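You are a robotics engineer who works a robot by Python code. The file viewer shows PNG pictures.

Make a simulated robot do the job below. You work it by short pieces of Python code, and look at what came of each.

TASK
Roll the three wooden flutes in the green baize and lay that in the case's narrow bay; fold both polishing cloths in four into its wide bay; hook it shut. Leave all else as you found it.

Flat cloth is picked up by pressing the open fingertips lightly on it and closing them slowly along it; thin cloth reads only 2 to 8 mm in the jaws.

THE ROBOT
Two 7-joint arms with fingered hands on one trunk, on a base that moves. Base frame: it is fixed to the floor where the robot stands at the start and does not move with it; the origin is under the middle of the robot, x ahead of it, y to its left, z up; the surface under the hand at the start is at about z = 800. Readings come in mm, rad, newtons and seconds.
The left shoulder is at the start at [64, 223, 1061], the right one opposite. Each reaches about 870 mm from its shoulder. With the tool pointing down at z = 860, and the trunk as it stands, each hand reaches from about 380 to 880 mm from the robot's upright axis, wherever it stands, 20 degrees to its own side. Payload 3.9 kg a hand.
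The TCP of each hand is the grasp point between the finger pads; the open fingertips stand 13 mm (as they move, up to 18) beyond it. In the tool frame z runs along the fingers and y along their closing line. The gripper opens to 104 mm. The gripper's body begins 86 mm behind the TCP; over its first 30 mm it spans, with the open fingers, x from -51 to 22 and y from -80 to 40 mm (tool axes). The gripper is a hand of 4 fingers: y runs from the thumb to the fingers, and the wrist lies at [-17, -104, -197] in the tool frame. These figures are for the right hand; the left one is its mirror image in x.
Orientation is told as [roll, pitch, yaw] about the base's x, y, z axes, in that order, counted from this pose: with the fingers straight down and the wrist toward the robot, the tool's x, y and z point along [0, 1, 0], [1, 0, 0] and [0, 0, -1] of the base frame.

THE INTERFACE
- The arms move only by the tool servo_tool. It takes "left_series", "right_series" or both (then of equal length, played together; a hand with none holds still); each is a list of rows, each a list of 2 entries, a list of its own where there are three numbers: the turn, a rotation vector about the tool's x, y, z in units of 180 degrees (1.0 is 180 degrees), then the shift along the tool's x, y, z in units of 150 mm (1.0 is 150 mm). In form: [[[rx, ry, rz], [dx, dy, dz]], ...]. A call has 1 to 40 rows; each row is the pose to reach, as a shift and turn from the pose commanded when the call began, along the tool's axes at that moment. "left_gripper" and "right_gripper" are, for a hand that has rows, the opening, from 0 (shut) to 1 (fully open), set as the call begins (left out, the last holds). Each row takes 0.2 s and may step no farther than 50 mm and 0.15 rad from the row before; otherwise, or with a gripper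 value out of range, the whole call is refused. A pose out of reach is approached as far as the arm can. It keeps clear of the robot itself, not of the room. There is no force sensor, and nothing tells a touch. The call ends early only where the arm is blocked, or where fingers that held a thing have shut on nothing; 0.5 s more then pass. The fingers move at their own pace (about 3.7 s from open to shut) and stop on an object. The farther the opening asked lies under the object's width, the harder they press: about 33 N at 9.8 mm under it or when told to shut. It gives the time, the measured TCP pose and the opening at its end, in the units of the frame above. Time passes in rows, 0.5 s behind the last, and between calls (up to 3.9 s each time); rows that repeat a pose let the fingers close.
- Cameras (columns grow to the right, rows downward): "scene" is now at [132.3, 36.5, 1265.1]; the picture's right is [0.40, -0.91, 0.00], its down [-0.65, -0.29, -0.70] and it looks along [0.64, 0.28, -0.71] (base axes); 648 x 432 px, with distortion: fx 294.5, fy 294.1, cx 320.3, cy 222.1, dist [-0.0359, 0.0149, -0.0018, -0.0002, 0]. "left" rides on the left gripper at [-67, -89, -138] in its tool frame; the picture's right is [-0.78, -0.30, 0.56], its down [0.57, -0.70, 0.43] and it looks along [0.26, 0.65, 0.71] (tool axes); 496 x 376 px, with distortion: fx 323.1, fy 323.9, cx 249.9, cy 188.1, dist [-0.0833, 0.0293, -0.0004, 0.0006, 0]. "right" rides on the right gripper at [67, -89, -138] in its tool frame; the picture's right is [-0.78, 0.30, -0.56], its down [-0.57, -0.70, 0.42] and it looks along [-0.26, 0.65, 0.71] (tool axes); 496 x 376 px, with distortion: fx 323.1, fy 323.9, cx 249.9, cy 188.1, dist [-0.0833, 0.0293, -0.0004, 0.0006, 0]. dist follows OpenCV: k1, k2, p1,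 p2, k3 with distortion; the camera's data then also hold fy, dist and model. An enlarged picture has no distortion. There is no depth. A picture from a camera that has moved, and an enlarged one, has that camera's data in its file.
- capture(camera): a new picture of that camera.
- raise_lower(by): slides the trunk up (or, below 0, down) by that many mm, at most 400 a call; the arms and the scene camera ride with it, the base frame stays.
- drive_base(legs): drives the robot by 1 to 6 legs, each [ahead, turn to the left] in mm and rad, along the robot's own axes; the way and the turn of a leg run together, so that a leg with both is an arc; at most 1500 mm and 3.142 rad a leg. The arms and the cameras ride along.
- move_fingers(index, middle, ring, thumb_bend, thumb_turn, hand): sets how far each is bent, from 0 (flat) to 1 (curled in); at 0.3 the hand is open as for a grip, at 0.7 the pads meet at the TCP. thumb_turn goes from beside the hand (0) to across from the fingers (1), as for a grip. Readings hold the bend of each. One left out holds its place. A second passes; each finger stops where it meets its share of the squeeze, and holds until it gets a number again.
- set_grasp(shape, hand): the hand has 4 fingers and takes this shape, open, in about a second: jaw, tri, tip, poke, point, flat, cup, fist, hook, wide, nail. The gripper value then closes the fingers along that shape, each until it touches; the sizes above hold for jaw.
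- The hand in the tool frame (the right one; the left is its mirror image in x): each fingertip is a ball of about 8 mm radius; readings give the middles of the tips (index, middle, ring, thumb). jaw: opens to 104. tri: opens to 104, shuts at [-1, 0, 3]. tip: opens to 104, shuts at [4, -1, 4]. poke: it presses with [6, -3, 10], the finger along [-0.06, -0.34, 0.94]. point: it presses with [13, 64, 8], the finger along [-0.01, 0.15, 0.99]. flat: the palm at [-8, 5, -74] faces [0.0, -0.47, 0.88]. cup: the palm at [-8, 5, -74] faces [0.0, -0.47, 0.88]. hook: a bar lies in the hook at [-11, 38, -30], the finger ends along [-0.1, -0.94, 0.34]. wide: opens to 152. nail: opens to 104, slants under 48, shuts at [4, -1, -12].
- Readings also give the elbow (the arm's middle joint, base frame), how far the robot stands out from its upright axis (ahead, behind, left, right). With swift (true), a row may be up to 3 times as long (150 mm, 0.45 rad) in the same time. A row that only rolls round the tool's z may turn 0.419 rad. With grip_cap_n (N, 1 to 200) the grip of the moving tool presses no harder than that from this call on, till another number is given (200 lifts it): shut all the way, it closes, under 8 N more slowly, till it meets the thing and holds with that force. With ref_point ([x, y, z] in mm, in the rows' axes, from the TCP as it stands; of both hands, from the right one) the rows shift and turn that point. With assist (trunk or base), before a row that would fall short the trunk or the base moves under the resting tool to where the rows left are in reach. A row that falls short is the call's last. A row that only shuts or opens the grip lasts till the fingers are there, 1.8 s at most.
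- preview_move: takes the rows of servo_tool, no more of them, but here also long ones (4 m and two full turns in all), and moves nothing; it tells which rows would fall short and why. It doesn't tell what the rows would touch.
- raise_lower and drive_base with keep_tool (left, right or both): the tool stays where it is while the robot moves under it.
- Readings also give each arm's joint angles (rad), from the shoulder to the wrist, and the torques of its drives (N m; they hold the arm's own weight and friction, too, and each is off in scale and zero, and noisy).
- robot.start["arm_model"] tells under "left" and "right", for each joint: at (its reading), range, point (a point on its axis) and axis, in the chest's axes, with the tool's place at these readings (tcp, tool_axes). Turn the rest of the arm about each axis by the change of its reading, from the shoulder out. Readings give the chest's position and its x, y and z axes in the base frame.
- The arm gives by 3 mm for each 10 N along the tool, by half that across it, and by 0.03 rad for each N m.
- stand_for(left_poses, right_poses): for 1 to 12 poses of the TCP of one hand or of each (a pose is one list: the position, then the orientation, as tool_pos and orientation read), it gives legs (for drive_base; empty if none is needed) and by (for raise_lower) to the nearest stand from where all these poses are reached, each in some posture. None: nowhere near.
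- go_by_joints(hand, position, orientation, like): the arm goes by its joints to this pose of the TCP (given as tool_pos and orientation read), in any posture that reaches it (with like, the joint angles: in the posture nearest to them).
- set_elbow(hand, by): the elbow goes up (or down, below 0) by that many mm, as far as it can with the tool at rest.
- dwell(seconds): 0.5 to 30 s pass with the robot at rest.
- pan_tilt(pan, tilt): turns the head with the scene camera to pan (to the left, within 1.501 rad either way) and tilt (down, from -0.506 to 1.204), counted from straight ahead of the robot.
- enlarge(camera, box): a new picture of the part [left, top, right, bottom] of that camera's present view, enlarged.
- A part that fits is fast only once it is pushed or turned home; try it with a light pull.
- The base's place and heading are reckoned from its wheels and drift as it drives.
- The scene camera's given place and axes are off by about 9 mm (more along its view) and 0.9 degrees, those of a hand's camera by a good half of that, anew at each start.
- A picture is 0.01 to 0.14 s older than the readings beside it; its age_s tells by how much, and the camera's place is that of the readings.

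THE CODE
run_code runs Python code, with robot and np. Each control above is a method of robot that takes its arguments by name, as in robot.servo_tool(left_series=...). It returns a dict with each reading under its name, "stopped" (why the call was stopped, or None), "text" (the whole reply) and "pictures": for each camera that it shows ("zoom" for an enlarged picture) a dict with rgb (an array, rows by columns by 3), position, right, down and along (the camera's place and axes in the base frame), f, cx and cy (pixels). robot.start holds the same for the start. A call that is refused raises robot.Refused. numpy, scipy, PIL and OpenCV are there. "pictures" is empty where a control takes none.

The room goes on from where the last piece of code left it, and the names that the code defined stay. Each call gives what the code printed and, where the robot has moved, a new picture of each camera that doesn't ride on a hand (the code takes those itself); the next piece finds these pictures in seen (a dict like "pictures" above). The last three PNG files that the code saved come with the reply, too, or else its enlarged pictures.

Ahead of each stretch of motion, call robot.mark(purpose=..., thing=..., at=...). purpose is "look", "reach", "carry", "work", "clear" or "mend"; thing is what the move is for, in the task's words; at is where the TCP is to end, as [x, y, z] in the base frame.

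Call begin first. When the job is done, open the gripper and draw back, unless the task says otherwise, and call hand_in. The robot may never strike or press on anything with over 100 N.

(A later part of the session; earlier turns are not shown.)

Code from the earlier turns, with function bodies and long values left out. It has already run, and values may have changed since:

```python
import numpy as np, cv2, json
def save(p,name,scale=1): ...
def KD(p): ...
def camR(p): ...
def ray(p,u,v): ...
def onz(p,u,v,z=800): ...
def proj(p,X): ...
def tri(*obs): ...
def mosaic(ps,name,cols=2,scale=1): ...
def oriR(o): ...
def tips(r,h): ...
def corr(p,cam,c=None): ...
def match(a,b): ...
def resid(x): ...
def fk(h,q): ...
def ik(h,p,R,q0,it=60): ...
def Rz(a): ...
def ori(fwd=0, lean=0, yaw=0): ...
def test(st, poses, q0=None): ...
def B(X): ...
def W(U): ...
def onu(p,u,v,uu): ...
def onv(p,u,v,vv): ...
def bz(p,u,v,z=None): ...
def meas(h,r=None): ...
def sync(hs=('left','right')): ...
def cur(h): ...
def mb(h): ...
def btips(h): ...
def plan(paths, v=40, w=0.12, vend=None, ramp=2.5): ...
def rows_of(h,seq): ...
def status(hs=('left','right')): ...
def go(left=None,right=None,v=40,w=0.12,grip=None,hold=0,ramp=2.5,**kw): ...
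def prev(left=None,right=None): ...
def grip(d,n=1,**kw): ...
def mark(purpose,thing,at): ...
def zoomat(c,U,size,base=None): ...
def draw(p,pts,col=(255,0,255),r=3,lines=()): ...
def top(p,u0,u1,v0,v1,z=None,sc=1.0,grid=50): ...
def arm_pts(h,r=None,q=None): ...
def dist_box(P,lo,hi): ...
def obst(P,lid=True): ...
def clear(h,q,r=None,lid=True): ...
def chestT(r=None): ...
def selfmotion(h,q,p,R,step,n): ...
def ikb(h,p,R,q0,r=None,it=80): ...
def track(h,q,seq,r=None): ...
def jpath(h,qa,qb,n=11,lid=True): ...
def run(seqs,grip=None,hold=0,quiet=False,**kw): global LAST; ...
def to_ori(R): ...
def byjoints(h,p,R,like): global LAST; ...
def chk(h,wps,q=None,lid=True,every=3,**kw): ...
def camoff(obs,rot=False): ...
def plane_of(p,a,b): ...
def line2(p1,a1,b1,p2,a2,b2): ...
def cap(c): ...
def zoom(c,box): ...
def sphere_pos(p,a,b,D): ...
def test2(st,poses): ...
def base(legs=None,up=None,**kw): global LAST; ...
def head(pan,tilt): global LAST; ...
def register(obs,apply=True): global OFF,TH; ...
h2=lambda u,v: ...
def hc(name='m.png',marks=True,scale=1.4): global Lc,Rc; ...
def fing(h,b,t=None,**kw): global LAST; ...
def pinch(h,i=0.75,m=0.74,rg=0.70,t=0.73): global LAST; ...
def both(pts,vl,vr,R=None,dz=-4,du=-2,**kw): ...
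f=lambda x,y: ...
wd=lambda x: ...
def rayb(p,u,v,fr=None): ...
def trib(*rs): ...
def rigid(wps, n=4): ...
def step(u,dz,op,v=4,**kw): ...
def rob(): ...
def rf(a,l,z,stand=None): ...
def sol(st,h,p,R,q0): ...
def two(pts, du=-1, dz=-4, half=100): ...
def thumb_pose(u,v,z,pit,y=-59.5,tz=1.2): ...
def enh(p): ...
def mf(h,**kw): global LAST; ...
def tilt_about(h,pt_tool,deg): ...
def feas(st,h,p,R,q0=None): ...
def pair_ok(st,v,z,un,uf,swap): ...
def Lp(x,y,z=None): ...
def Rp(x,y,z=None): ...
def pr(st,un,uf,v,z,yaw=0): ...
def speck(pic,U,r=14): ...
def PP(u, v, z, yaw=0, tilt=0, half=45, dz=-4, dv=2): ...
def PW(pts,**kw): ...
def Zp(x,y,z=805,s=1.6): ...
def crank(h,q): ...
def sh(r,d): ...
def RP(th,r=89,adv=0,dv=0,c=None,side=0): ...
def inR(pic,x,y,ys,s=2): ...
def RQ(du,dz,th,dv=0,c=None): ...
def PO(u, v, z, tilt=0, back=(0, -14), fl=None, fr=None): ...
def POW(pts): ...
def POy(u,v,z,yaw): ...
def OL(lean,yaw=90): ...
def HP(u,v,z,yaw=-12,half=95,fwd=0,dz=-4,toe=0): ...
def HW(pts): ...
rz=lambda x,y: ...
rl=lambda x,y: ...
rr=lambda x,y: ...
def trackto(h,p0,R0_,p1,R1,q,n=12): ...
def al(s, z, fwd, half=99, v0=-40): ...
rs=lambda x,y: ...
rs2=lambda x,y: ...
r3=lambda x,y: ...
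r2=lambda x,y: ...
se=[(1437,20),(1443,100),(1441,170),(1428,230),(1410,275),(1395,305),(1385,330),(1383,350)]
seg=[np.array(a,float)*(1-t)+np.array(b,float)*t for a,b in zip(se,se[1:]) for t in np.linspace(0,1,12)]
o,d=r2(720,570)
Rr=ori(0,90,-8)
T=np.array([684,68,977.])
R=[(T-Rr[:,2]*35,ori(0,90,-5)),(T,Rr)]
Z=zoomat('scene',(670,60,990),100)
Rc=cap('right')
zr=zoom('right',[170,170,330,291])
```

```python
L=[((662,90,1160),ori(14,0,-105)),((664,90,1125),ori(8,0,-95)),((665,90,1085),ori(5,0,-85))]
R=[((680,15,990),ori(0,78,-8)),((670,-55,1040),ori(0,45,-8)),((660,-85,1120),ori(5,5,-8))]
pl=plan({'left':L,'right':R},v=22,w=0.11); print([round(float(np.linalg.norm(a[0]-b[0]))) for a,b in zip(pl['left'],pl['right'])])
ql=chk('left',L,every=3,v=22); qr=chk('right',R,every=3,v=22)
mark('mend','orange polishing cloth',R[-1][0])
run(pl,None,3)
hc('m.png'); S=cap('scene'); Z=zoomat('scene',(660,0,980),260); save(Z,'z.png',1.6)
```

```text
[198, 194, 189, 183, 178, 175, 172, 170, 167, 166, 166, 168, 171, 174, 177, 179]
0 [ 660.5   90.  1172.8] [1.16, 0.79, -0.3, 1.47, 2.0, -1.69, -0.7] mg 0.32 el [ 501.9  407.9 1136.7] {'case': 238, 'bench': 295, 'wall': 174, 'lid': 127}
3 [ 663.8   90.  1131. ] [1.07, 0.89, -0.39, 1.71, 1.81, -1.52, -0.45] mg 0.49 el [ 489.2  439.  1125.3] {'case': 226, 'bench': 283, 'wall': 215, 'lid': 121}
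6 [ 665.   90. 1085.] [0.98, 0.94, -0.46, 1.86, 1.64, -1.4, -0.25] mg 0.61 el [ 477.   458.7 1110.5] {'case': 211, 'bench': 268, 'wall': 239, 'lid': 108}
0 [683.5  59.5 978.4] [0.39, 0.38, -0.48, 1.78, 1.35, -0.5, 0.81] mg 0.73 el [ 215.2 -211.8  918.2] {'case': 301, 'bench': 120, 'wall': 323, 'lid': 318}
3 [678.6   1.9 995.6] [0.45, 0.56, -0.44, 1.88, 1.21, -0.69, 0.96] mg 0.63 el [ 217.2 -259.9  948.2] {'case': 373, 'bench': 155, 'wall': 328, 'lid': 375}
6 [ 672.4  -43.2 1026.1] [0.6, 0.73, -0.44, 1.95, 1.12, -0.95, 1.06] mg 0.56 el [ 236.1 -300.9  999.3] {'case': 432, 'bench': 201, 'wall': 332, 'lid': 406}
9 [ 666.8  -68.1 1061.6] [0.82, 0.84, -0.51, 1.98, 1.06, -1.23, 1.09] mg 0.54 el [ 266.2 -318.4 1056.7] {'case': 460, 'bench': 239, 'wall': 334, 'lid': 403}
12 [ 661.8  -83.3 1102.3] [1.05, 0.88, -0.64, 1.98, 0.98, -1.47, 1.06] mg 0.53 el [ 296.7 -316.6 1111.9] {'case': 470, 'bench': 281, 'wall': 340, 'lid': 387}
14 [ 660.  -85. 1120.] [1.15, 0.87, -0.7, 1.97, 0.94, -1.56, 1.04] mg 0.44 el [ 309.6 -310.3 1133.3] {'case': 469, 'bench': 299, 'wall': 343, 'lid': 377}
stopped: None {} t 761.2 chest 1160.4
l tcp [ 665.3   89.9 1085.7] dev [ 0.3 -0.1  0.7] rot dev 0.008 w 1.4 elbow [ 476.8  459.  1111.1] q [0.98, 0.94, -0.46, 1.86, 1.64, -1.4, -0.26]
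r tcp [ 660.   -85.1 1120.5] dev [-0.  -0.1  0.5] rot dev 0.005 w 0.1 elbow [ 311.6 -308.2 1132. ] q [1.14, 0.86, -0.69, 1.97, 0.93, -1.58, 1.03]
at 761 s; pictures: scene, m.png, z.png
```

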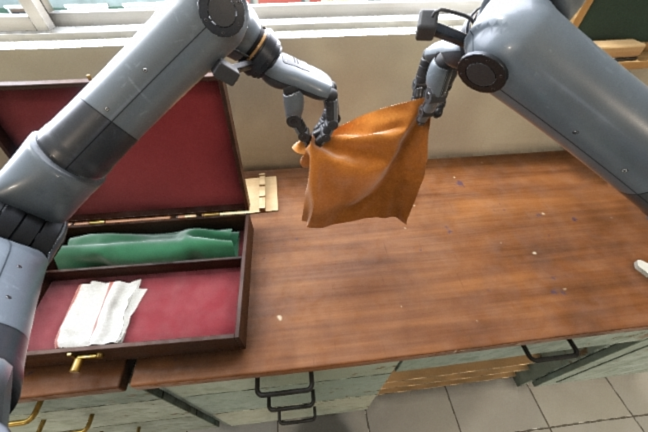

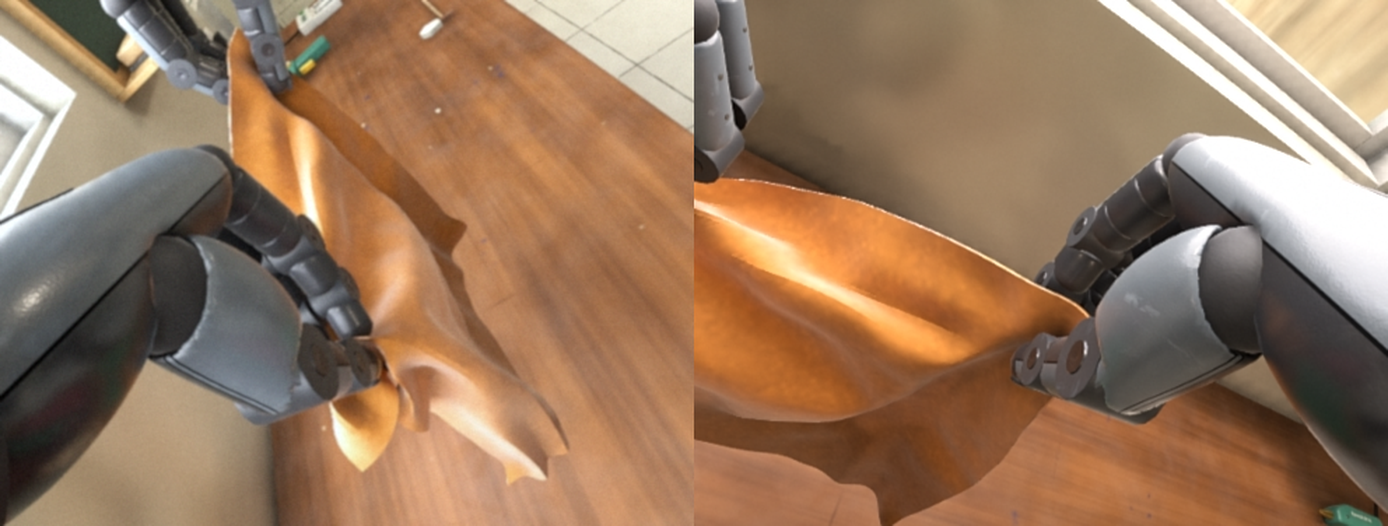

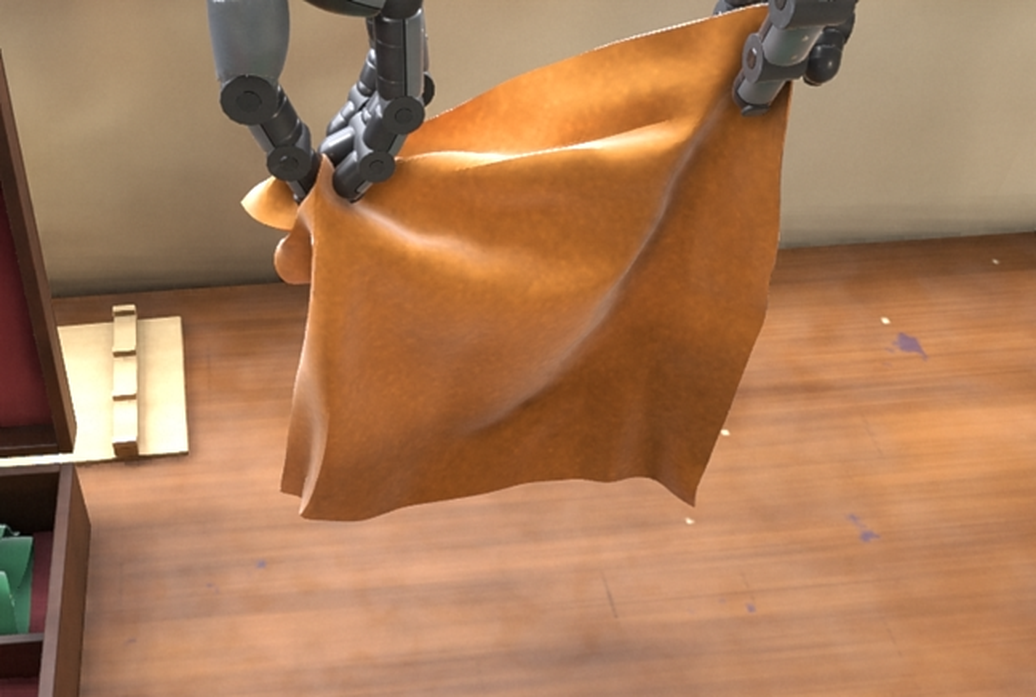

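```python
L1=[((665,70,1040),ori(3,0,-75)),((665,40,1012),ori(0,-10,-60))]
R1=[((662,-68,1150),ori(10,-3,-8)),((665,-45,1175),ori(14,-10,-8))]
pl=plan({'left':L1,'right':R1},v=22,w=0.11); print([round(float(np.linalg.norm(a[0]-b[0]))) for a,b in zip(pl['left'],pl['right'])])
ql=chk('left',L1,every=3,v=22); qr=chk('right',R1,every=3,v=22)
for p,Rr in [((665,70,990),ori(0,-45,-40)),((670,90,965),ori(0,-85,-10)),((670,20,965),ori(0,-90,0))]:
    ql,ep,er,mg,_=ikb('left',p,Rr,ql); print(np.round(ql,2),ep,mg,clear('left',ql))
for (p,Rr),(p2,R2) in zip(pl['left'][::2],pl['right'][::2]): print((p+Rr@[-67,-89,-138]).round(0),(p+Rr@[17,-104,-197]).round(0),(p+Rr@[0,60,-90]).round(0),'|',p2.round(0),(p2+R2@[67,-89,-138]).round(0))
```

```text
[177, 175, 176, 179, 182, 184, 184]
0 [ 665.    87.5 1077.4] [0.97, 0.94, -0.48, 1.87, 1.61, -1.38, -0.23] mg 0.63 el [ 475.7  459.4 1108.2] {'case': 209, 'bench': 266, 'wall': 242, 'lid': 108}
3 [ 665.    61.4 1029. ] [0.93, 0.91, -0.61, 1.94, 1.37, -1.28, 0.07] mg 0.58 el [ 474.1  453.6 1091.7] {'case': 193, 'bench': 250, 'wall': 256, 'lid': 119}
6 [ 665.   40. 1012.] [0.95, 0.84, -0.66, 1.88, 1.32, -1.28, 0.29] mg 0.64 el [ 479.3  436.2 1083.2] {'case': 184, 'bench': 241, 'wall': 248, 'lid': 115}
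0 [ 660.4  -81.6 1127.3] [1.17, 0.85, -0.71, 1.98, 0.9, -1.59, 1.04] mg 0.41 el [ 315.  -305.9 1136.3] {'case': 466, 'bench': 301, 'wall': 345, 'lid': 373}
3 [ 664.2  -50.9 1169.6] [1.36, 0.77, -0.85, 1.95, 0.77, -1.73, 1.06] mg 0.28 el [ 346.3 -275.6 1173.7] {'case': 446, 'bench': 333, 'wall': 353, 'lid': 341}
4 [ 665.  -45. 1175.] [1.39, 0.75, -0.87, 1.94, 0.75, -1.75, 1.07] mg 0.26 el [ 351.1 -269.3 1179.2] {'case': 443, 'bench': 338, 'wall': 354, 'lid': 335}
[ 0.6  0.9 -0.4  1.9  1.6 -1.1  0.5] 2.5460839292419616e-13 0.6481869862722336 {'case': 130, 'bench': 187, 'wall': 228, 'lid': 46}
[ 0.1  0.6 -0.2  2.   1.4 -0.6  0.7] 1.8198773652309366e-13 0.5035319893125343 {'case': 62, 'bench': 96, 'wall': 289, 'lid': 80}
[ 0.1  0.4 -0.4  2.   0.8 -0.3  1.2] 1.4210854715202004e-13 0.5262807675165637 {'case': 40, 'bench': 76, 'wall': 316, 'lid': 121}
[ 587.  179. 1207.] [ 668.  208. 1265.] [ 671.   35. 1172.] | [ 660.  -83. 1125.] [ 566.  -11. 1257.]
[ 576.  149. 1175.] [ 653.  187. 1234.] [ 678.   18. 1136.] | [ 662.  -69. 1148.] [ 563.   18. 1266.]
[ 577.  112. 1159.] [ 651.  164. 1210.] [ 697.    2. 1109.] | [ 664.  -53. 1168.] [ 562.   48. 1272.]
[ 584.   96. 1160.] [ 657.  156. 1203.] [ 709.   -4. 1101.] | [ 665.  -45. 1175.] [ 562.   60. 1274.]
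at 761 s; pictures: none, as the robot has not moved
```

```python
L1=[((662,55,1038),ori(3,0,-70))]
R1=[((663,-70,1172),ori(14,-10,-8))]
pl=plan({'left':L1,'right':R1},v=22,w=0.11); print([round(float(np.linalg.norm(a[0]-b[0]))) for a,b in zip(pl['left'],pl['right'])])
mark('mend','orange polishing cloth',R1[-1][0])
run(pl)
grip({'left':40},n=4)
L2=[((660,85,1035),ori(3,-20,-45)),((662,105,1000),ori(0,-60,-15)),((665,95,965),ori(0,-85,0))]
ql=chk('left',L2,every=3,v=22,w=0.12)
go(left=L2,v=22,w=0.12,hold=2)
hc('m.png'); S=cap('scene'); Z=zoomat('scene',(660,-30,1000),230); save(Z,'z.png',1.6)
```

```text
[175, 172, 174, 179, 183]
stopped: None {} t 762.8 chest 1160.4
l tcp [ 662.2   54.2 1039.4] dev [ 0.2 -0.8  1.4] rot dev 0.003 w 1.7 elbow [ 476.5  450.3 1094.1] q [0.95, 0.9, -0.62, 1.96, 1.33, -1.29, 0.1]
r tcp [ 663.5  -69.6 1171.9] dev [ 0.5  0.4 -0.1] rot dev 0.002 w 0.1 elbow [ 338.9 -284.9 1173. ] q [1.34, 0.81, -0.84, 1.96, 0.75, -1.72, 1.03]
stopped: None {} t 764.5 chest 1160.4
l tcp [ 662.3   54.7 1038.9] dev [ 0.3 -0.3  0.9] rot dev 0.002 w 40.0 elbow [ 476.5  450.3 1094.1] q [0.95, 0.9, -0.62, 1.96, 1.34, -1.29, 0.1]
0 [ 661.7   58.  1038. ] [0.94, 0.91, -0.61, 1.97, 1.33, -1.28, 0.15] mg 0.55 el [ 474.4  453.8 1092.8] {'case': 194, 'bench': 251, 'wall': 264, 'lid': 128}
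3 [ 660.3   77.6 1036.5] [0.83, 0.96, -0.53, 2.02, 1.33, -1.25, 0.42] mg 0.50 el [ 457.5  477.1 1081.5] {'case': 182, 'bench': 239, 'wall': 263, 'lid': 108}
6 [ 660.1   91.4 1031.2] [0.67, 0.99, -0.42, 2.06, 1.34, -1.16, 0.67] mg 0.46 el [ 432.6  500.  1061.2] {'case': 162, 'bench': 219, 'wall': 262, 'lid': 91}
9 [ 660.9  101.1 1017.2] [0.45, 0.98, -0.31, 2.11, 1.31, -0.99, 0.88] mg 0.40 el [ 393.8  520.1 1028.4] {'case': 135, 'bench': 186, 'wall': 270, 'lid': 87}
12 [662.1 105.  998.4] [0.22, 0.89, -0.24, 2.15, 1.22, -0.77, 1.04] mg 0.36 el [344.7 524.  984.7] {'case': 114, 'bench': 146, 'wall': 287, 'lid': 94}
15 [664.1  99.3 975.2] [0.03, 0.68, -0.26, 2.15, 1.03, -0.51, 1.13] mg 0.37 el [287.7 496.3 931.5] {'case': 80, 'bench': 113, 'wall': 312, 'lid': 107}
17 [665.  95. 965.] [-0.02, 0.57, -0.28, 2.12, 0.98, -0.4, 1.13] mg 0.39 el [265.1 476.2 912.4] {'case': 63, 'bench': 100, 'wall': 321, 'lid': 112}
stopped: None {} t 769.1 chest 1160.4
l tcp [665.3  95.4 964.9] dev [ 0.3  0.4 -0.1] rot dev 0.004 w 39.9 elbow [264.7 476.9 912. ] q [-0.02, 0.57, -0.28, 2.12, 0.98, -0.39, 1.13]
at 769 s; pictures: scene, m.png, z.png
```

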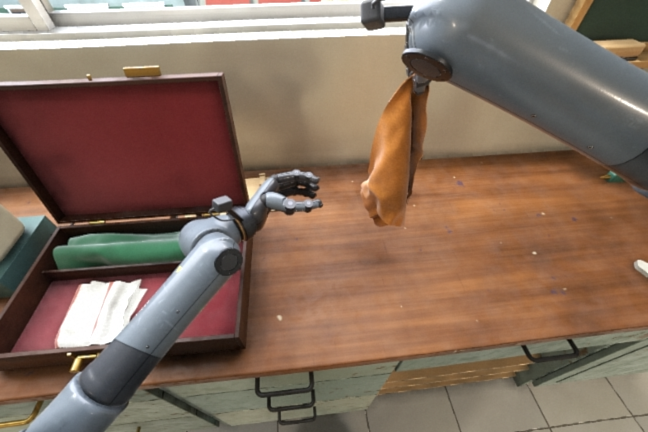

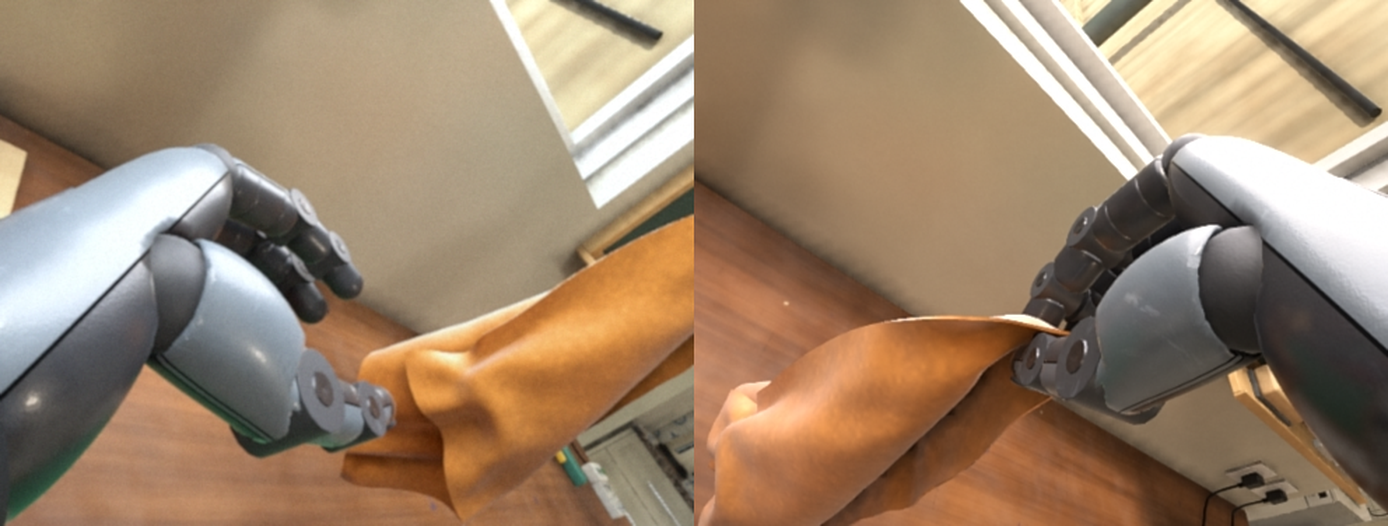

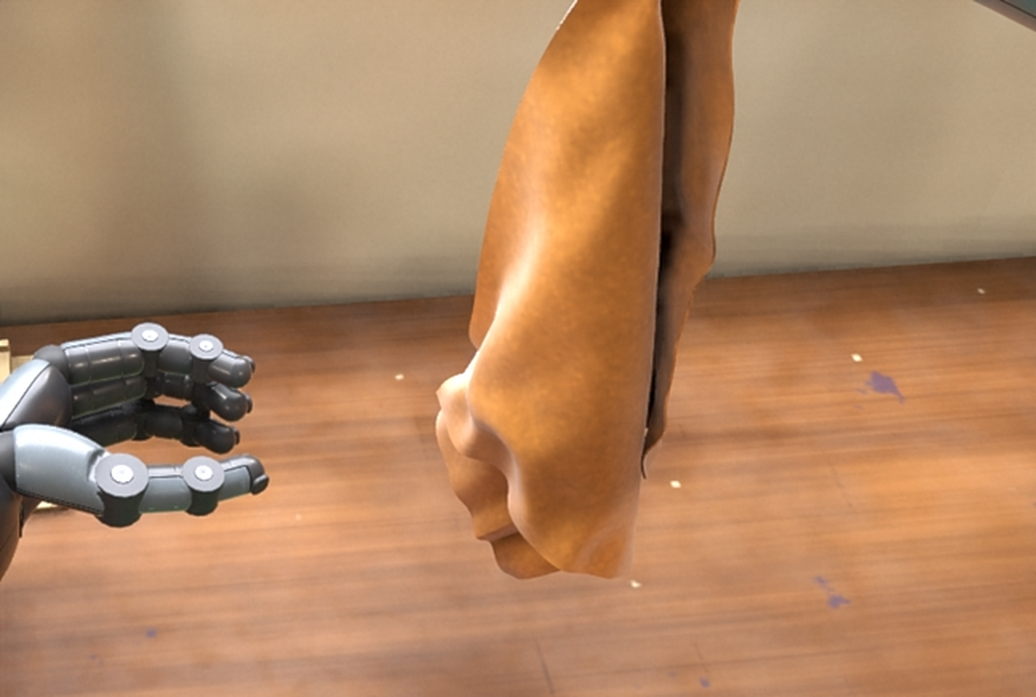

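```python
zl=zoom('left',[230,190,470,372]); save(zl,'m.png',2.2)
Z=zoomat('scene',(660,-50,930),100); save(Z,'z.png',1.6)
zr=zoom('right',[0,190,240,372]); save(zr,'r.png',2.0)
```

```text
at 769 s; pictures: m.png, z.png, r.png
```

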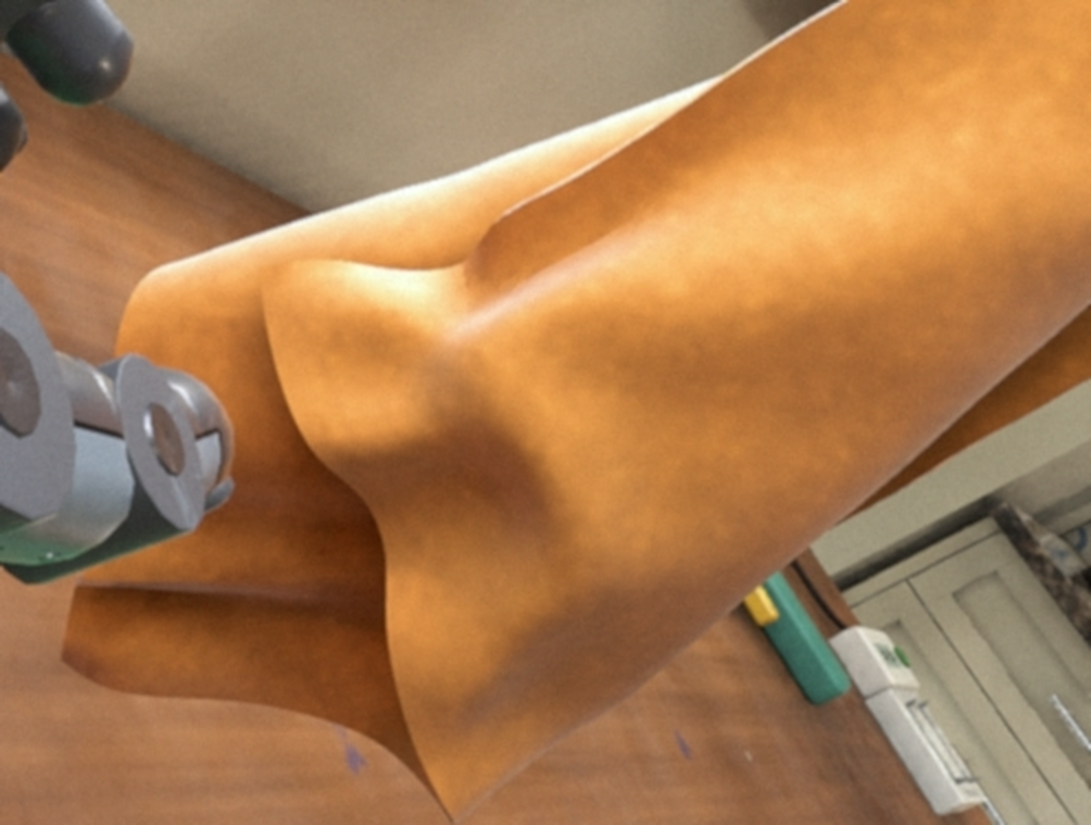

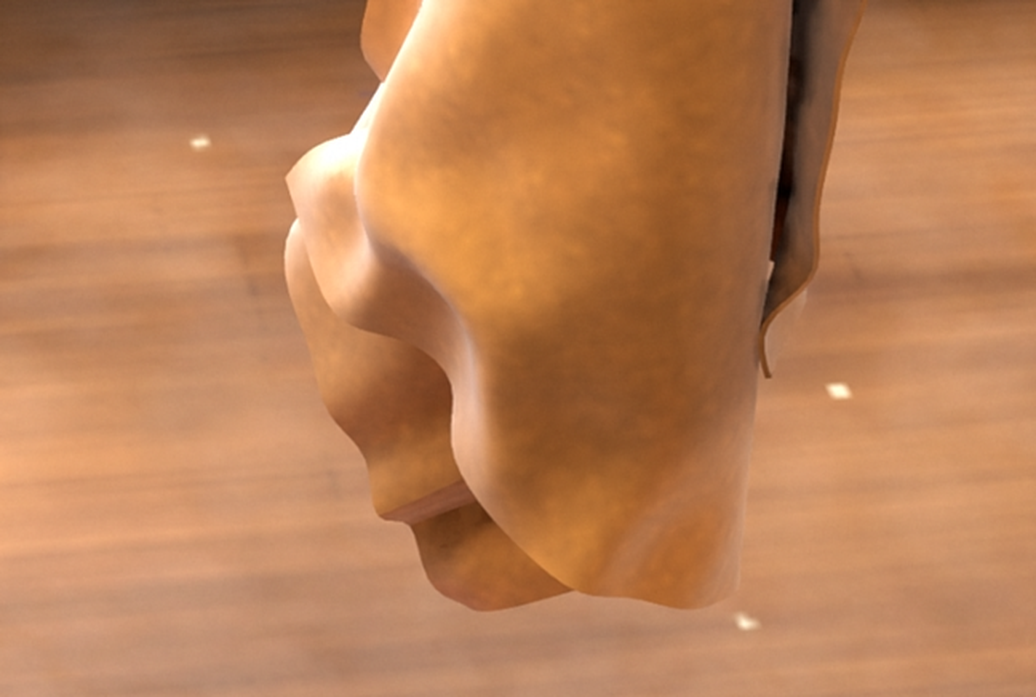

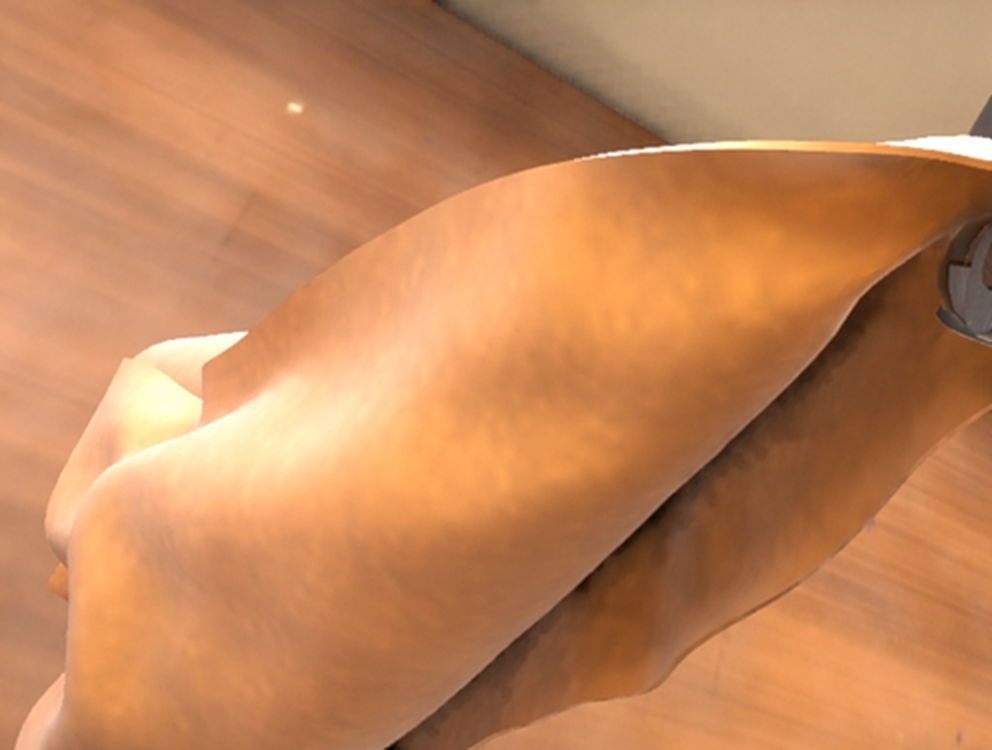

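```python
rs=lambda x,y: rayb(Z,x/1.6,y/1.6); l2=lambda x,y: rayb(zl,x/2.2,y/2.2); r2=lambda x,y: rayb(zr,x/2.0,y/2.0)
P0=mb('right')[0]
X,e=trib(rs(286,178),l2(264,283),r2(125,358)); print('A',X.round(0),e,np.linalg.norm(X-P0).round())
def dens(se,n=12): return [np.array(a,float)*(1-t)+np.array(b,float)*t for a,b in zip(se,se[1:]) for t in np.linspace(0,1,n)]
def match(pts,fa,poly,fb):
    sg=dens(poly)
    for pt in pts:
        best=min(((trib(fa(*pt),fb(*s)),s) for s in sg),key=lambda a:a[0][1][0]); print(pt,best[0][0].round(0),best[0][1],best[1].round(0))
print('edge AC'); match([(275,360),(305,440),(360,497),(385,570),(392,680),(420,770)],l2,[(286,178),(300,230),(325,300),(355,328),(410,343),(450,385),(452,450),(490,520),(575,590)],rs)
print('edge AB'); match([(300,261),(350,263),(420,270),(460,265),(495,222),(570,180),(650,135),(730,75)],l2,[(125,358),(150,363),(200,398),(203,365),(250,328),(350,250),(480,182),(600,155)],r2)
print('back panel'); match([(150,272),(120,330)],l2,[(298,220),(286,250),(295,310),(325,400)],rs)
print(trib(rs(385,519),l2(76,587)),trib(rs(480,610),l2(62,657)))
print(B(zl['position']))
```

```text
A [702. -11. 942.] [0.2, 1.5, 1.3] 241.0
edge AC
(275, 360) [690. -12. 937.] [0.1, 0.1] [302. 236.]
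(305, 440) [674. -14. 935.] [0.1, 0.1] [323. 294.]
(360, 497) [660. -16. 939.] [0.1, 0.1] [352. 325.]
(385, 570) [653. -34. 930.] [0.0, 0.0] [443. 377.]
(392, 680) [636. -34. 922.] [0.3, 0.3] [459. 463.]
(420, 770) [622. -41. 917.] [0.1, 0.1] [505. 533.]
edge AB
(300, 261) [714. -30. 944.] [0.1, 0.1] [237. 338.]
(350, 263) [704. -26. 955.] [0.1, 0.1] [220. 352.]
(420, 270) [693. -22. 968.] [0.0, 0.0] [202. 371.]
(460, 265) [685. -14. 978.] [0.1, 0.1] [164. 373.]
(495, 222) [691. -20. 986.] [0.1, 0.1] [229. 345.]
(570, 180) [ 689.  -19. 1002.] [0.3, 0.3] [250. 328.]
(650, 135) [ 688.  -19. 1019.] [0.3, 0.3] [286. 300.]
(730, 75) [ 689.  -20. 1035.] [0.2, 0.2] [332. 264.]
back panel
(150, 272) [726. -21. 912.] [3.0, 3.0] [298. 220.]
(120, 330) [719. -19. 903.] [0.2, 0.2] [287. 255.]
(array([683.8, -38.8, 856.1]), [1.8, 1.8]) (array([681.2, -64.7, 826.8]), [3.3, 3.3])
[ 573.9  223.1 1042.5]
at 769 s; pictures: none, as the robot has not moved
```

```python
Rl=ori(0,-88,-18); T=np.array([654.6,-20.3,958.])
L=[(T-Rl[:,2]*75,Rl)]
R=[((695,-60,1172),ori(14,-10,55))]
ql=chk('left',L,every=3,v=20,w=0.1); qr=chk('right',R,every=3,v=22,w=0.1)
mark('mend','orange polishing cloth',T)
go(left=L,right=R,v=20,w=0.1,hold=5,grip={'left':34})
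zl=zoom('left',[200,170,440,352]); save(zl,'m.png',2.2)
Z=zoomat('scene',(660,-20,950),110); save(Z,'z.png',1.6)
zr=zoom('right',[0,190,240,372]); save(zr,'r.png',2.0)
```

```text
0 [666.5  89.8 964.5] [0.01, 0.63, -0.3, 2.1, 1.08, -0.37, 1.09] mg 0.42 el [279.1 485.9 921.9] {'case': 61, 'bench': 103, 'wall': 314, 'lid': 105}
3 [676.3  56.2 961.1] [0.25, 0.72, -0.34, 1.87, 1.83, -0.49, 0.53] mg 0.65 el [346.2 484.2 951. ] {'case': 49, 'bench': 106, 'wall': 265, 'lid': 57}
4 [677.8  51.  960.6] [0.27, 0.68, -0.33, 1.82, 1.87, -0.55, 0.48] mg 0.69 el [351.8 474.8 948.1] {'case': 47, 'bench': 104, 'wall': 258, 'lid': 51}
0 [ 664.1  -69.6 1172. ] [1.33, 0.82, -0.83, 1.97, 0.76, -1.69, 1.0] mg 0.32 el [ 336.  -287.7 1171.2] {'case': 455, 'bench': 332, 'wall': 356, 'lid': 355}
3 [ 672.   -67.2 1172. ] [1.27, 0.87, -0.75, 1.98, 0.88, -1.48, 0.75] mg 0.52 el [ 320.5 -303.7 1162.3] {'case': 477, 'bench': 325, 'wall': 349, 'lid': 372}
6 [ 680.4  -64.6 1172. ] [1.22, 0.9, -0.67, 1.93, 1.07, -1.31, 0.43] mg 0.59 el [ 311.  -312.1 1155.6] {'case': 505, 'bench': 320, 'wall': 334, 'lid': 386}
9 [ 688.8  -61.9 1172. ] [1.21, 0.88, -0.61, 1.81, 1.33, -1.22, 0.05] mg 0.70 el [ 312.9 -310.1 1153.1] {'case': 537, 'bench': 317, 'wall': 311, 'lid': 395}
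12 [ 695.  -60. 1172.] [1.23, 0.84, -0.56, 1.68, 1.52, -1.25, -0.25] mg 0.76 el [ 322.7 -300.7 1153.8] {'case': 548, 'bench': 316, 'wall': 289, 'lid': 399}
stopped: None {} t 772.9 chest 1160.2
l tcp [677.9  50.7 961. ] dev [ 0.2 -0.3  0.4] rot dev 0.007 w 34.9 elbow [347.2 468.3 941.1] q [0.26, 0.65, -0.3, 1.83, 1.83, -0.57, 0.5]
r tcp [ 695.1  -59.2 1172.5] dev [0.1 0.8 0.5] rot dev 0.003 w 0.0 elbow [ 323.6 -300.2 1153. ] q [1.23, 0.83, -0.56, 1.68, 1.51, -1.25, -0.24]
at 774 s; pictures: scene, m.png, z.png, r.png
```

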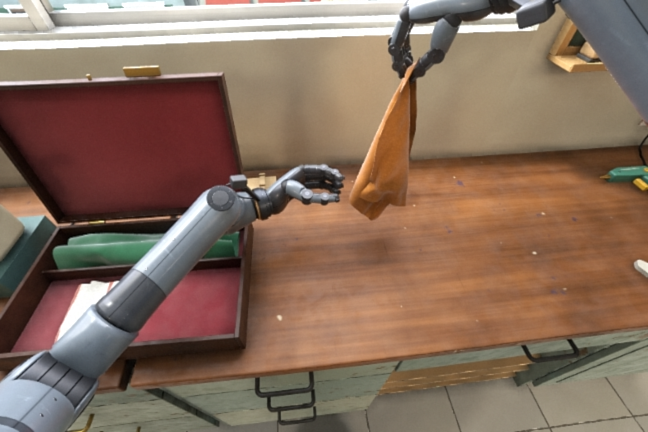

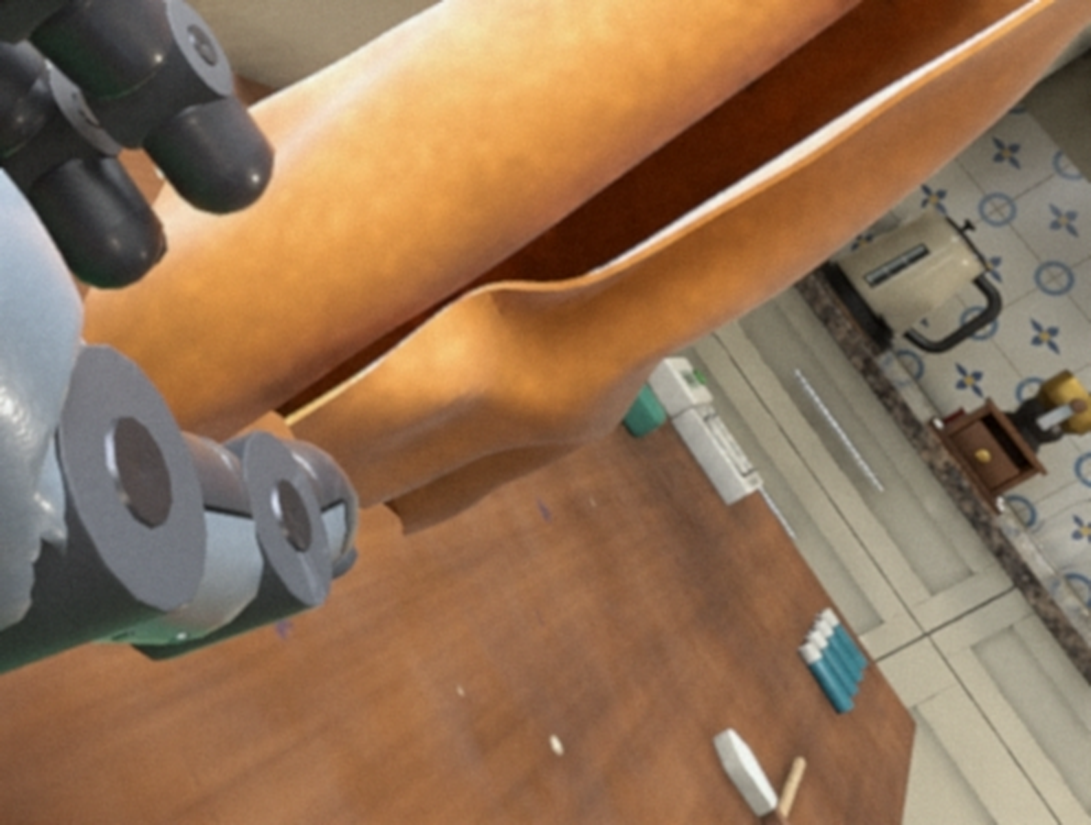

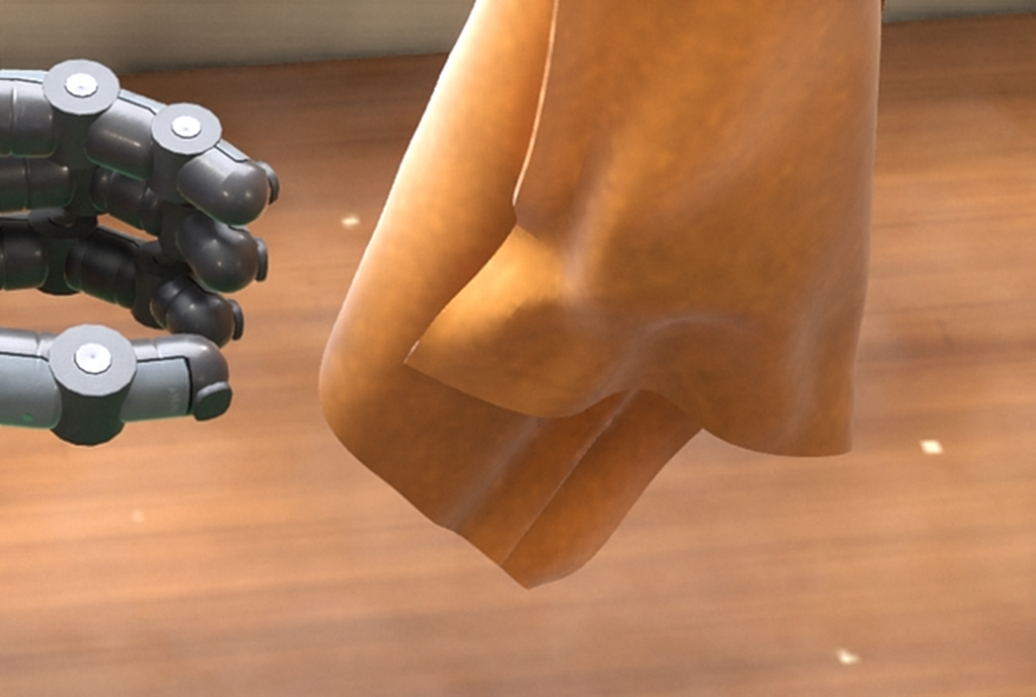

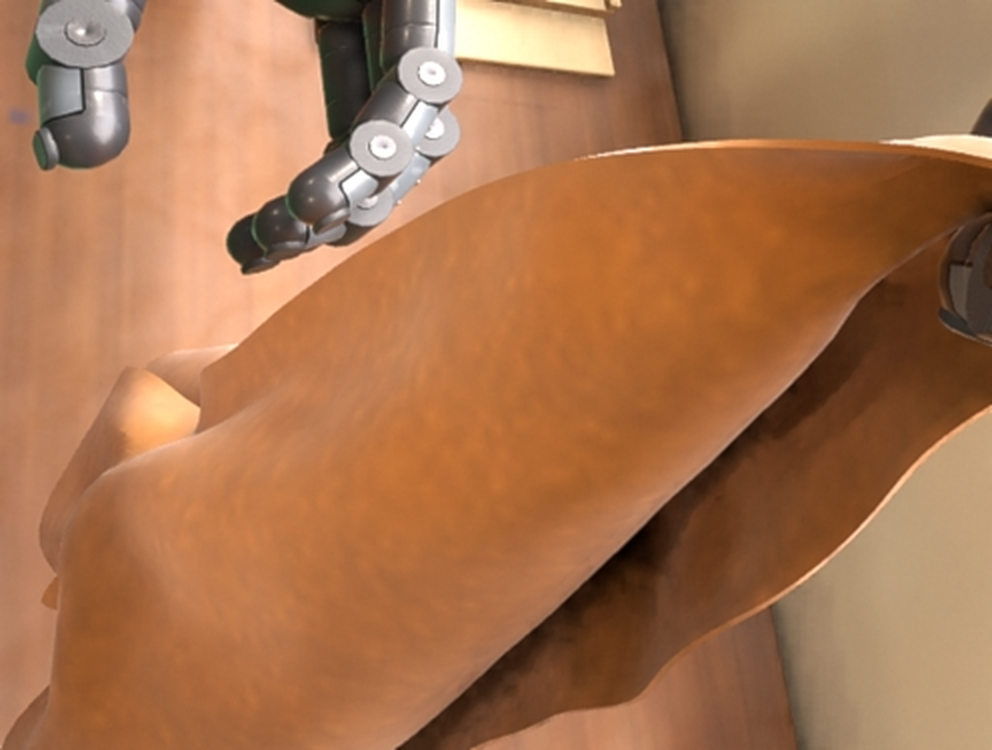

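```python
P0=mb('right')[0]
X,e=trib(rs(405,362),l2(284,420),r2(130,367)); print('A',X.round(0),e,np.linalg.norm(X-P0).round())
X,e=trib(rs(405,362),l2(284,420)); print('A',X.round(0),e)
print('edge AB'); match([(340,388),(400,345),(450,303),(490,287),(560,287),(620,265),(720,210)],l2,[(405,362),(440,315),(490,255),(517,225),(514,200),(540,110),(555,0)],rs)
print('edge AC'); match([(460,392),(520,412),(570,414)],rs,[(130,367),(95,410),(60,480),(40,530),(48,565)],r2)
print('back panel sil'); match([(250,108),(440,5)],l2,[(320,400),(335,320),(400,170),(470,10)],rs)
print(trib(rs(322,400),r2(160,355)))
tp=btips('left'); print(tp.round(0)); print([(proj(Z,W(t))[0]*1.6).round(0).tolist() for t in tp]); print([(proj(zl,W(t))[0]*2.2).round(0).tolist() for t in tp])
```

```text
A [668.   0. 942.] [0.9, 5.9, 5.2] 240.0
A [672.  -0. 942.] [3.1, 3.1]
edge AB
(340, 388) [675.  -9. 951.] [0.1, 0.1] [449. 304.]
(400, 345) [676. -16. 962.] [0.0, 0.0] [485. 260.]
(450, 303) [679. -22. 971.] [0.0, 0.0] [516. 218.]
(490, 287) [677. -21. 978.] [0.3, 0.3] [514. 200.]
(560, 287) [670. -19. 988.] [0.2, 0.2] [519. 184.]
(620, 265) [668. -19. 998.] [0.1, 0.1] [528. 151.]
(720, 210) [ 666.  -19. 1015.] [0.1, 0.1] [543.  90.]
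edge AC
(460, 392) [657.  -9. 942.] [0.0, 0.0] [ 98. 406.]
(520, 412) [652. -21. 939.] [0.3, 0.3] [ 66. 467.]
(570, 414) [649. -31. 941.] [0.1, 0.1] [ 45. 516.]
back panel sil
(250, 108) [723. -11. 962.] [0.5, 0.5] [419. 126.]
(440, 5) [719. -18. 997.] [1.3, 1.3] [470.  10.]
(array([680.2,  13. , 916.1]), [3.3, 3.3])
[[701.  40. 970.]
 [702.  39. 951.]
 [702.  44. 929.]
 [653.  56. 961.]]
[[214.0, 175.0], [211.0, 240.0], [187.0, 311.0], [170.0, 363.0]]
[[208.0, 153.0], [101.0, 228.0], [-32.0, 309.0], [278.0, 528.0]]
at 774 s; pictures: none, as the robot has not moved
```

```python
Rl=ori(-22,-90,-26); T=np.array([659,-22,955.])
L=[(T-Rl[:,2]*48,Rl),(T,Rl)]
ql=chk('left',L,every=3,v=12,w=0.1)
mark('mend','orange polishing cloth',T)
go(left=L,v=12,w=0.1,grip={'left':30},hold=1)
zl=zoom('left',[170,150,410,332]); Z=zoomat('scene',(660,-20,950),90); mosaic([zl,Z],'m.png',scale=1.4); print(btips('left').round(0))
```

```text
0 [678.1  49.6 960.1] [0.28, 0.66, -0.32, 1.82, 1.82, -0.58, 0.55] mg 0.70 el [351.9 470.3 945. ] {'case': 50, 'bench': 106, 'wall': 256, 'lid': 49}
3 [679.8  37.1 956.6] [0.39, 0.73, -0.41, 1.77, 1.81, -0.67, 0.82] mg 0.75 el [381.6 472.2 968.2] {'case': 68, 'bench': 120, 'wall': 241, 'lid': 40}
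6 [676.7   7.8 955. ] [0.48, 0.72, -0.49, 1.73, 1.78, -0.69, 0.97] mg 0.79 el [401.1 457.9 976.2] {'case': 76, 'bench': 124, 'wall': 237, 'lid': 37}
9 [661.4 -18.4 955. ] [0.5, 0.7, -0.56, 1.77, 1.69, -0.62, 1.05] mg 0.75 el [403.7 451.4 974.5] {'case': 80, 'bench': 124, 'wall': 252, 'lid': 58}
10 [659. -22. 955.] [0.5, 0.7, -0.57, 1.77, 1.68, -0.61, 1.07] mg 0.74 el [404.  450.5 974.2] {'case': 80, 'bench': 124, 'wall': 254, 'lid': 62}
stopped: None {} t 776.9 chest 1160.7
l tcp [659.4 -22.1 955.2] dev [ 0.4 -0.1  0.2] rot dev 0.006 w 28.0 elbow [403.6 450.8 974.2] q [0.5, 0.7, -0.57, 1.78, 1.68, -0.6, 1.06]
[[680. -37. 955.]
 [673. -33. 936.]
 [668. -27. 917.]
 [639. -15. 964.]]
at 778 s; pictures: scene, m.png
```

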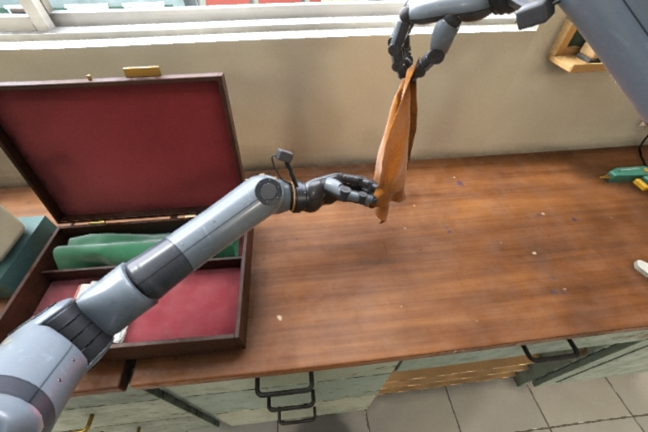

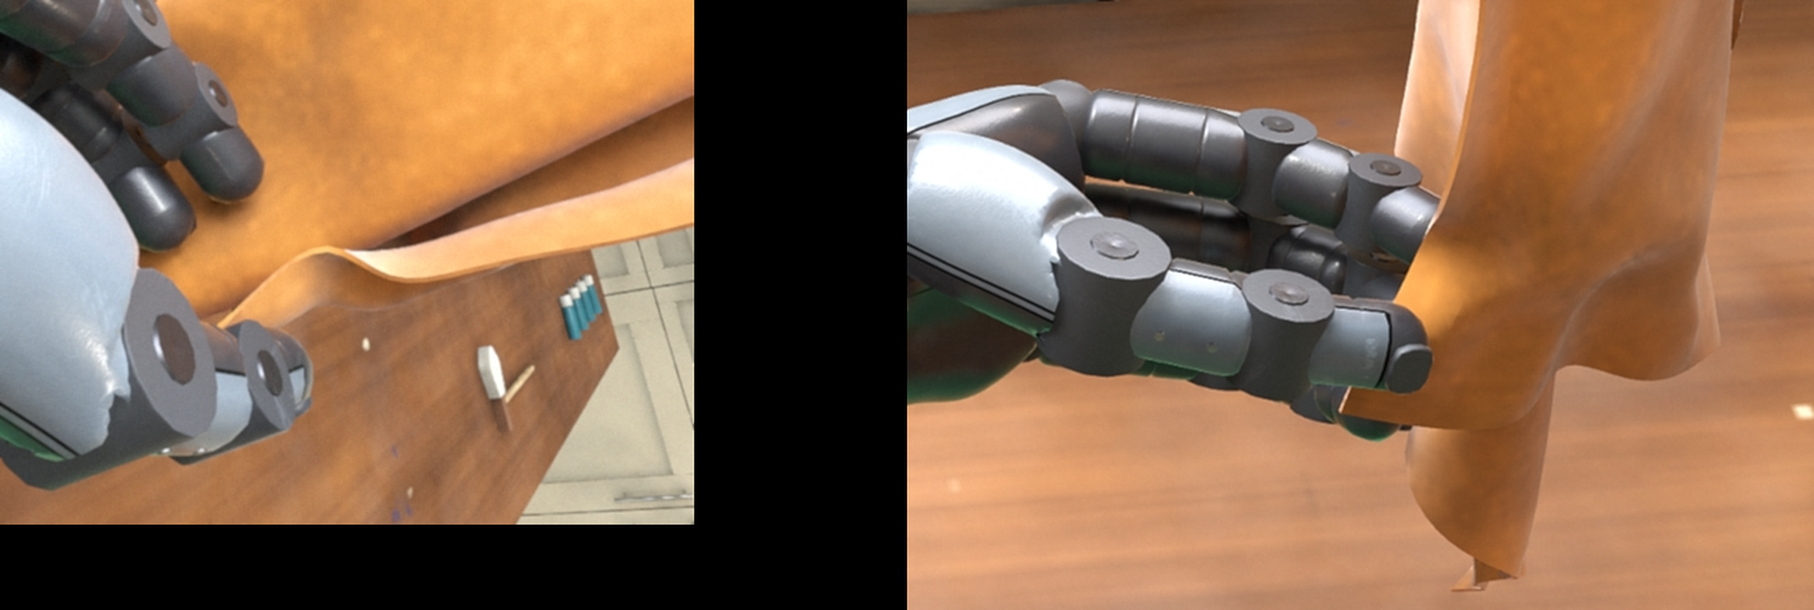

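```python
rs2=lambda x,y: rayb(Z,(x-907.2)/1.4,y/1.4); l3=lambda x,y: rayb(zl,x/1.4,y/1.4)
p,Rl=mb('left')
sg=dens([(1342,412),(1395,300),(1420,255),(1440,210),(1462,150),(1475,20)],20)
for pt in [(225,325),(248,297),(275,272),(325,252),(400,280),(500,265)]:
    best=min(((trib(l3(*pt),rs2(*s)),s) for s in sg),key=lambda a:a[0][1][0]); X=best[0][0]; print(pt,X.round(0),best[0][1],best[1].round(0),'tool',(Rl.T@(X-p)).round(0))
for pt in [(1342,412),(1420,427),(1490,425)]:
    o,d=rs2(*pt)
    for y in (-15,-8,0):
        t=(y-Rl[:,1]@(o-p))/(Rl[:,1]@d); print(pt,(Rl.T@(o+t*d-p)).round(0))
print([(proj(Z,W(t))[0]*1.4+[907.2,0]).round(0).tolist() for t in btips('left')])
```

```text
(225, 325) [650. -23. 955.] [0.2, 0.2] [1384.  324.] tool [ 3. -8.  5.]
(248, 297) [654. -26. 960.] [0.1, 0.1] [1399.  293.] tool [-3. -5.  6.]
(275, 272) [657. -30. 965.] [0.0, 0.0] [1416.  262.] tool [-9. -2.  8.]
(325, 252) [658. -33. 974.] [0.1, 0.1] [1436.  219.] tool [-19.  -4.  10.]
(400, 280) [651. -31. 988.] [0.0, 0.0] [1447.  191.] tool [-29. -16.  12.]
(500, 265) [ 650.  -31. 1006.] [0.3, 0.3] [1465.  123.] tool [-46. -23.  13.]
(1342, 412) [ 20. -15.   1.]
(1342, 412) [23. -8.  1.]
(1342, 412) [27. -0. -0.]
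(1420, 427) [ 19. -15.  17.]
(1420, 427) [22. -8. 16.]
(1420, 427) [26. -0. 16.]
(1490, 425) [ 16. -15.  30.]
(1490, 425) [18. -8. 30.]
(1490, 425) [22. -0. 29.]
[[1418.0, 217.0], [1394.0, 310.0], [1359.0, 394.0], [1363.0, 336.0]]
at 778 s; pictures: none, as the robot has not moved
```

```python
p,Rl=cur('left'); T=p+Rl@[1,-7,20]
mark('mend','orange polishing cloth',T)
go(left=[(p+Rl@[0,-6,3],Rl),(T,Rl)],v=5,w=0.1,grip={'left':15},hold=1)
zl=zoom('left',[170,150,410,332]); Z=zoomat('scene',(650,-35,950),90); mosaic([zl,Z],'m.png',scale=1.4); print(btips('left').round(0))
```

```text
stopped: None {} t 779.9 chest 1160.7
l tcp [644.6 -36.6 957.1] dev [0.5 0.3 0.4] rot dev 0.006 w 7.4 elbow [402.9 448.9 972.9] q [0.5, 0.7, -0.61, 1.82, 1.6, -0.56, 1.15]
[[654. -46. 960.]
 [648. -42. 943.]
 [640. -35. 927.]
 [635. -34. 961.]]
at 780 s; pictures: scene, m.png
```

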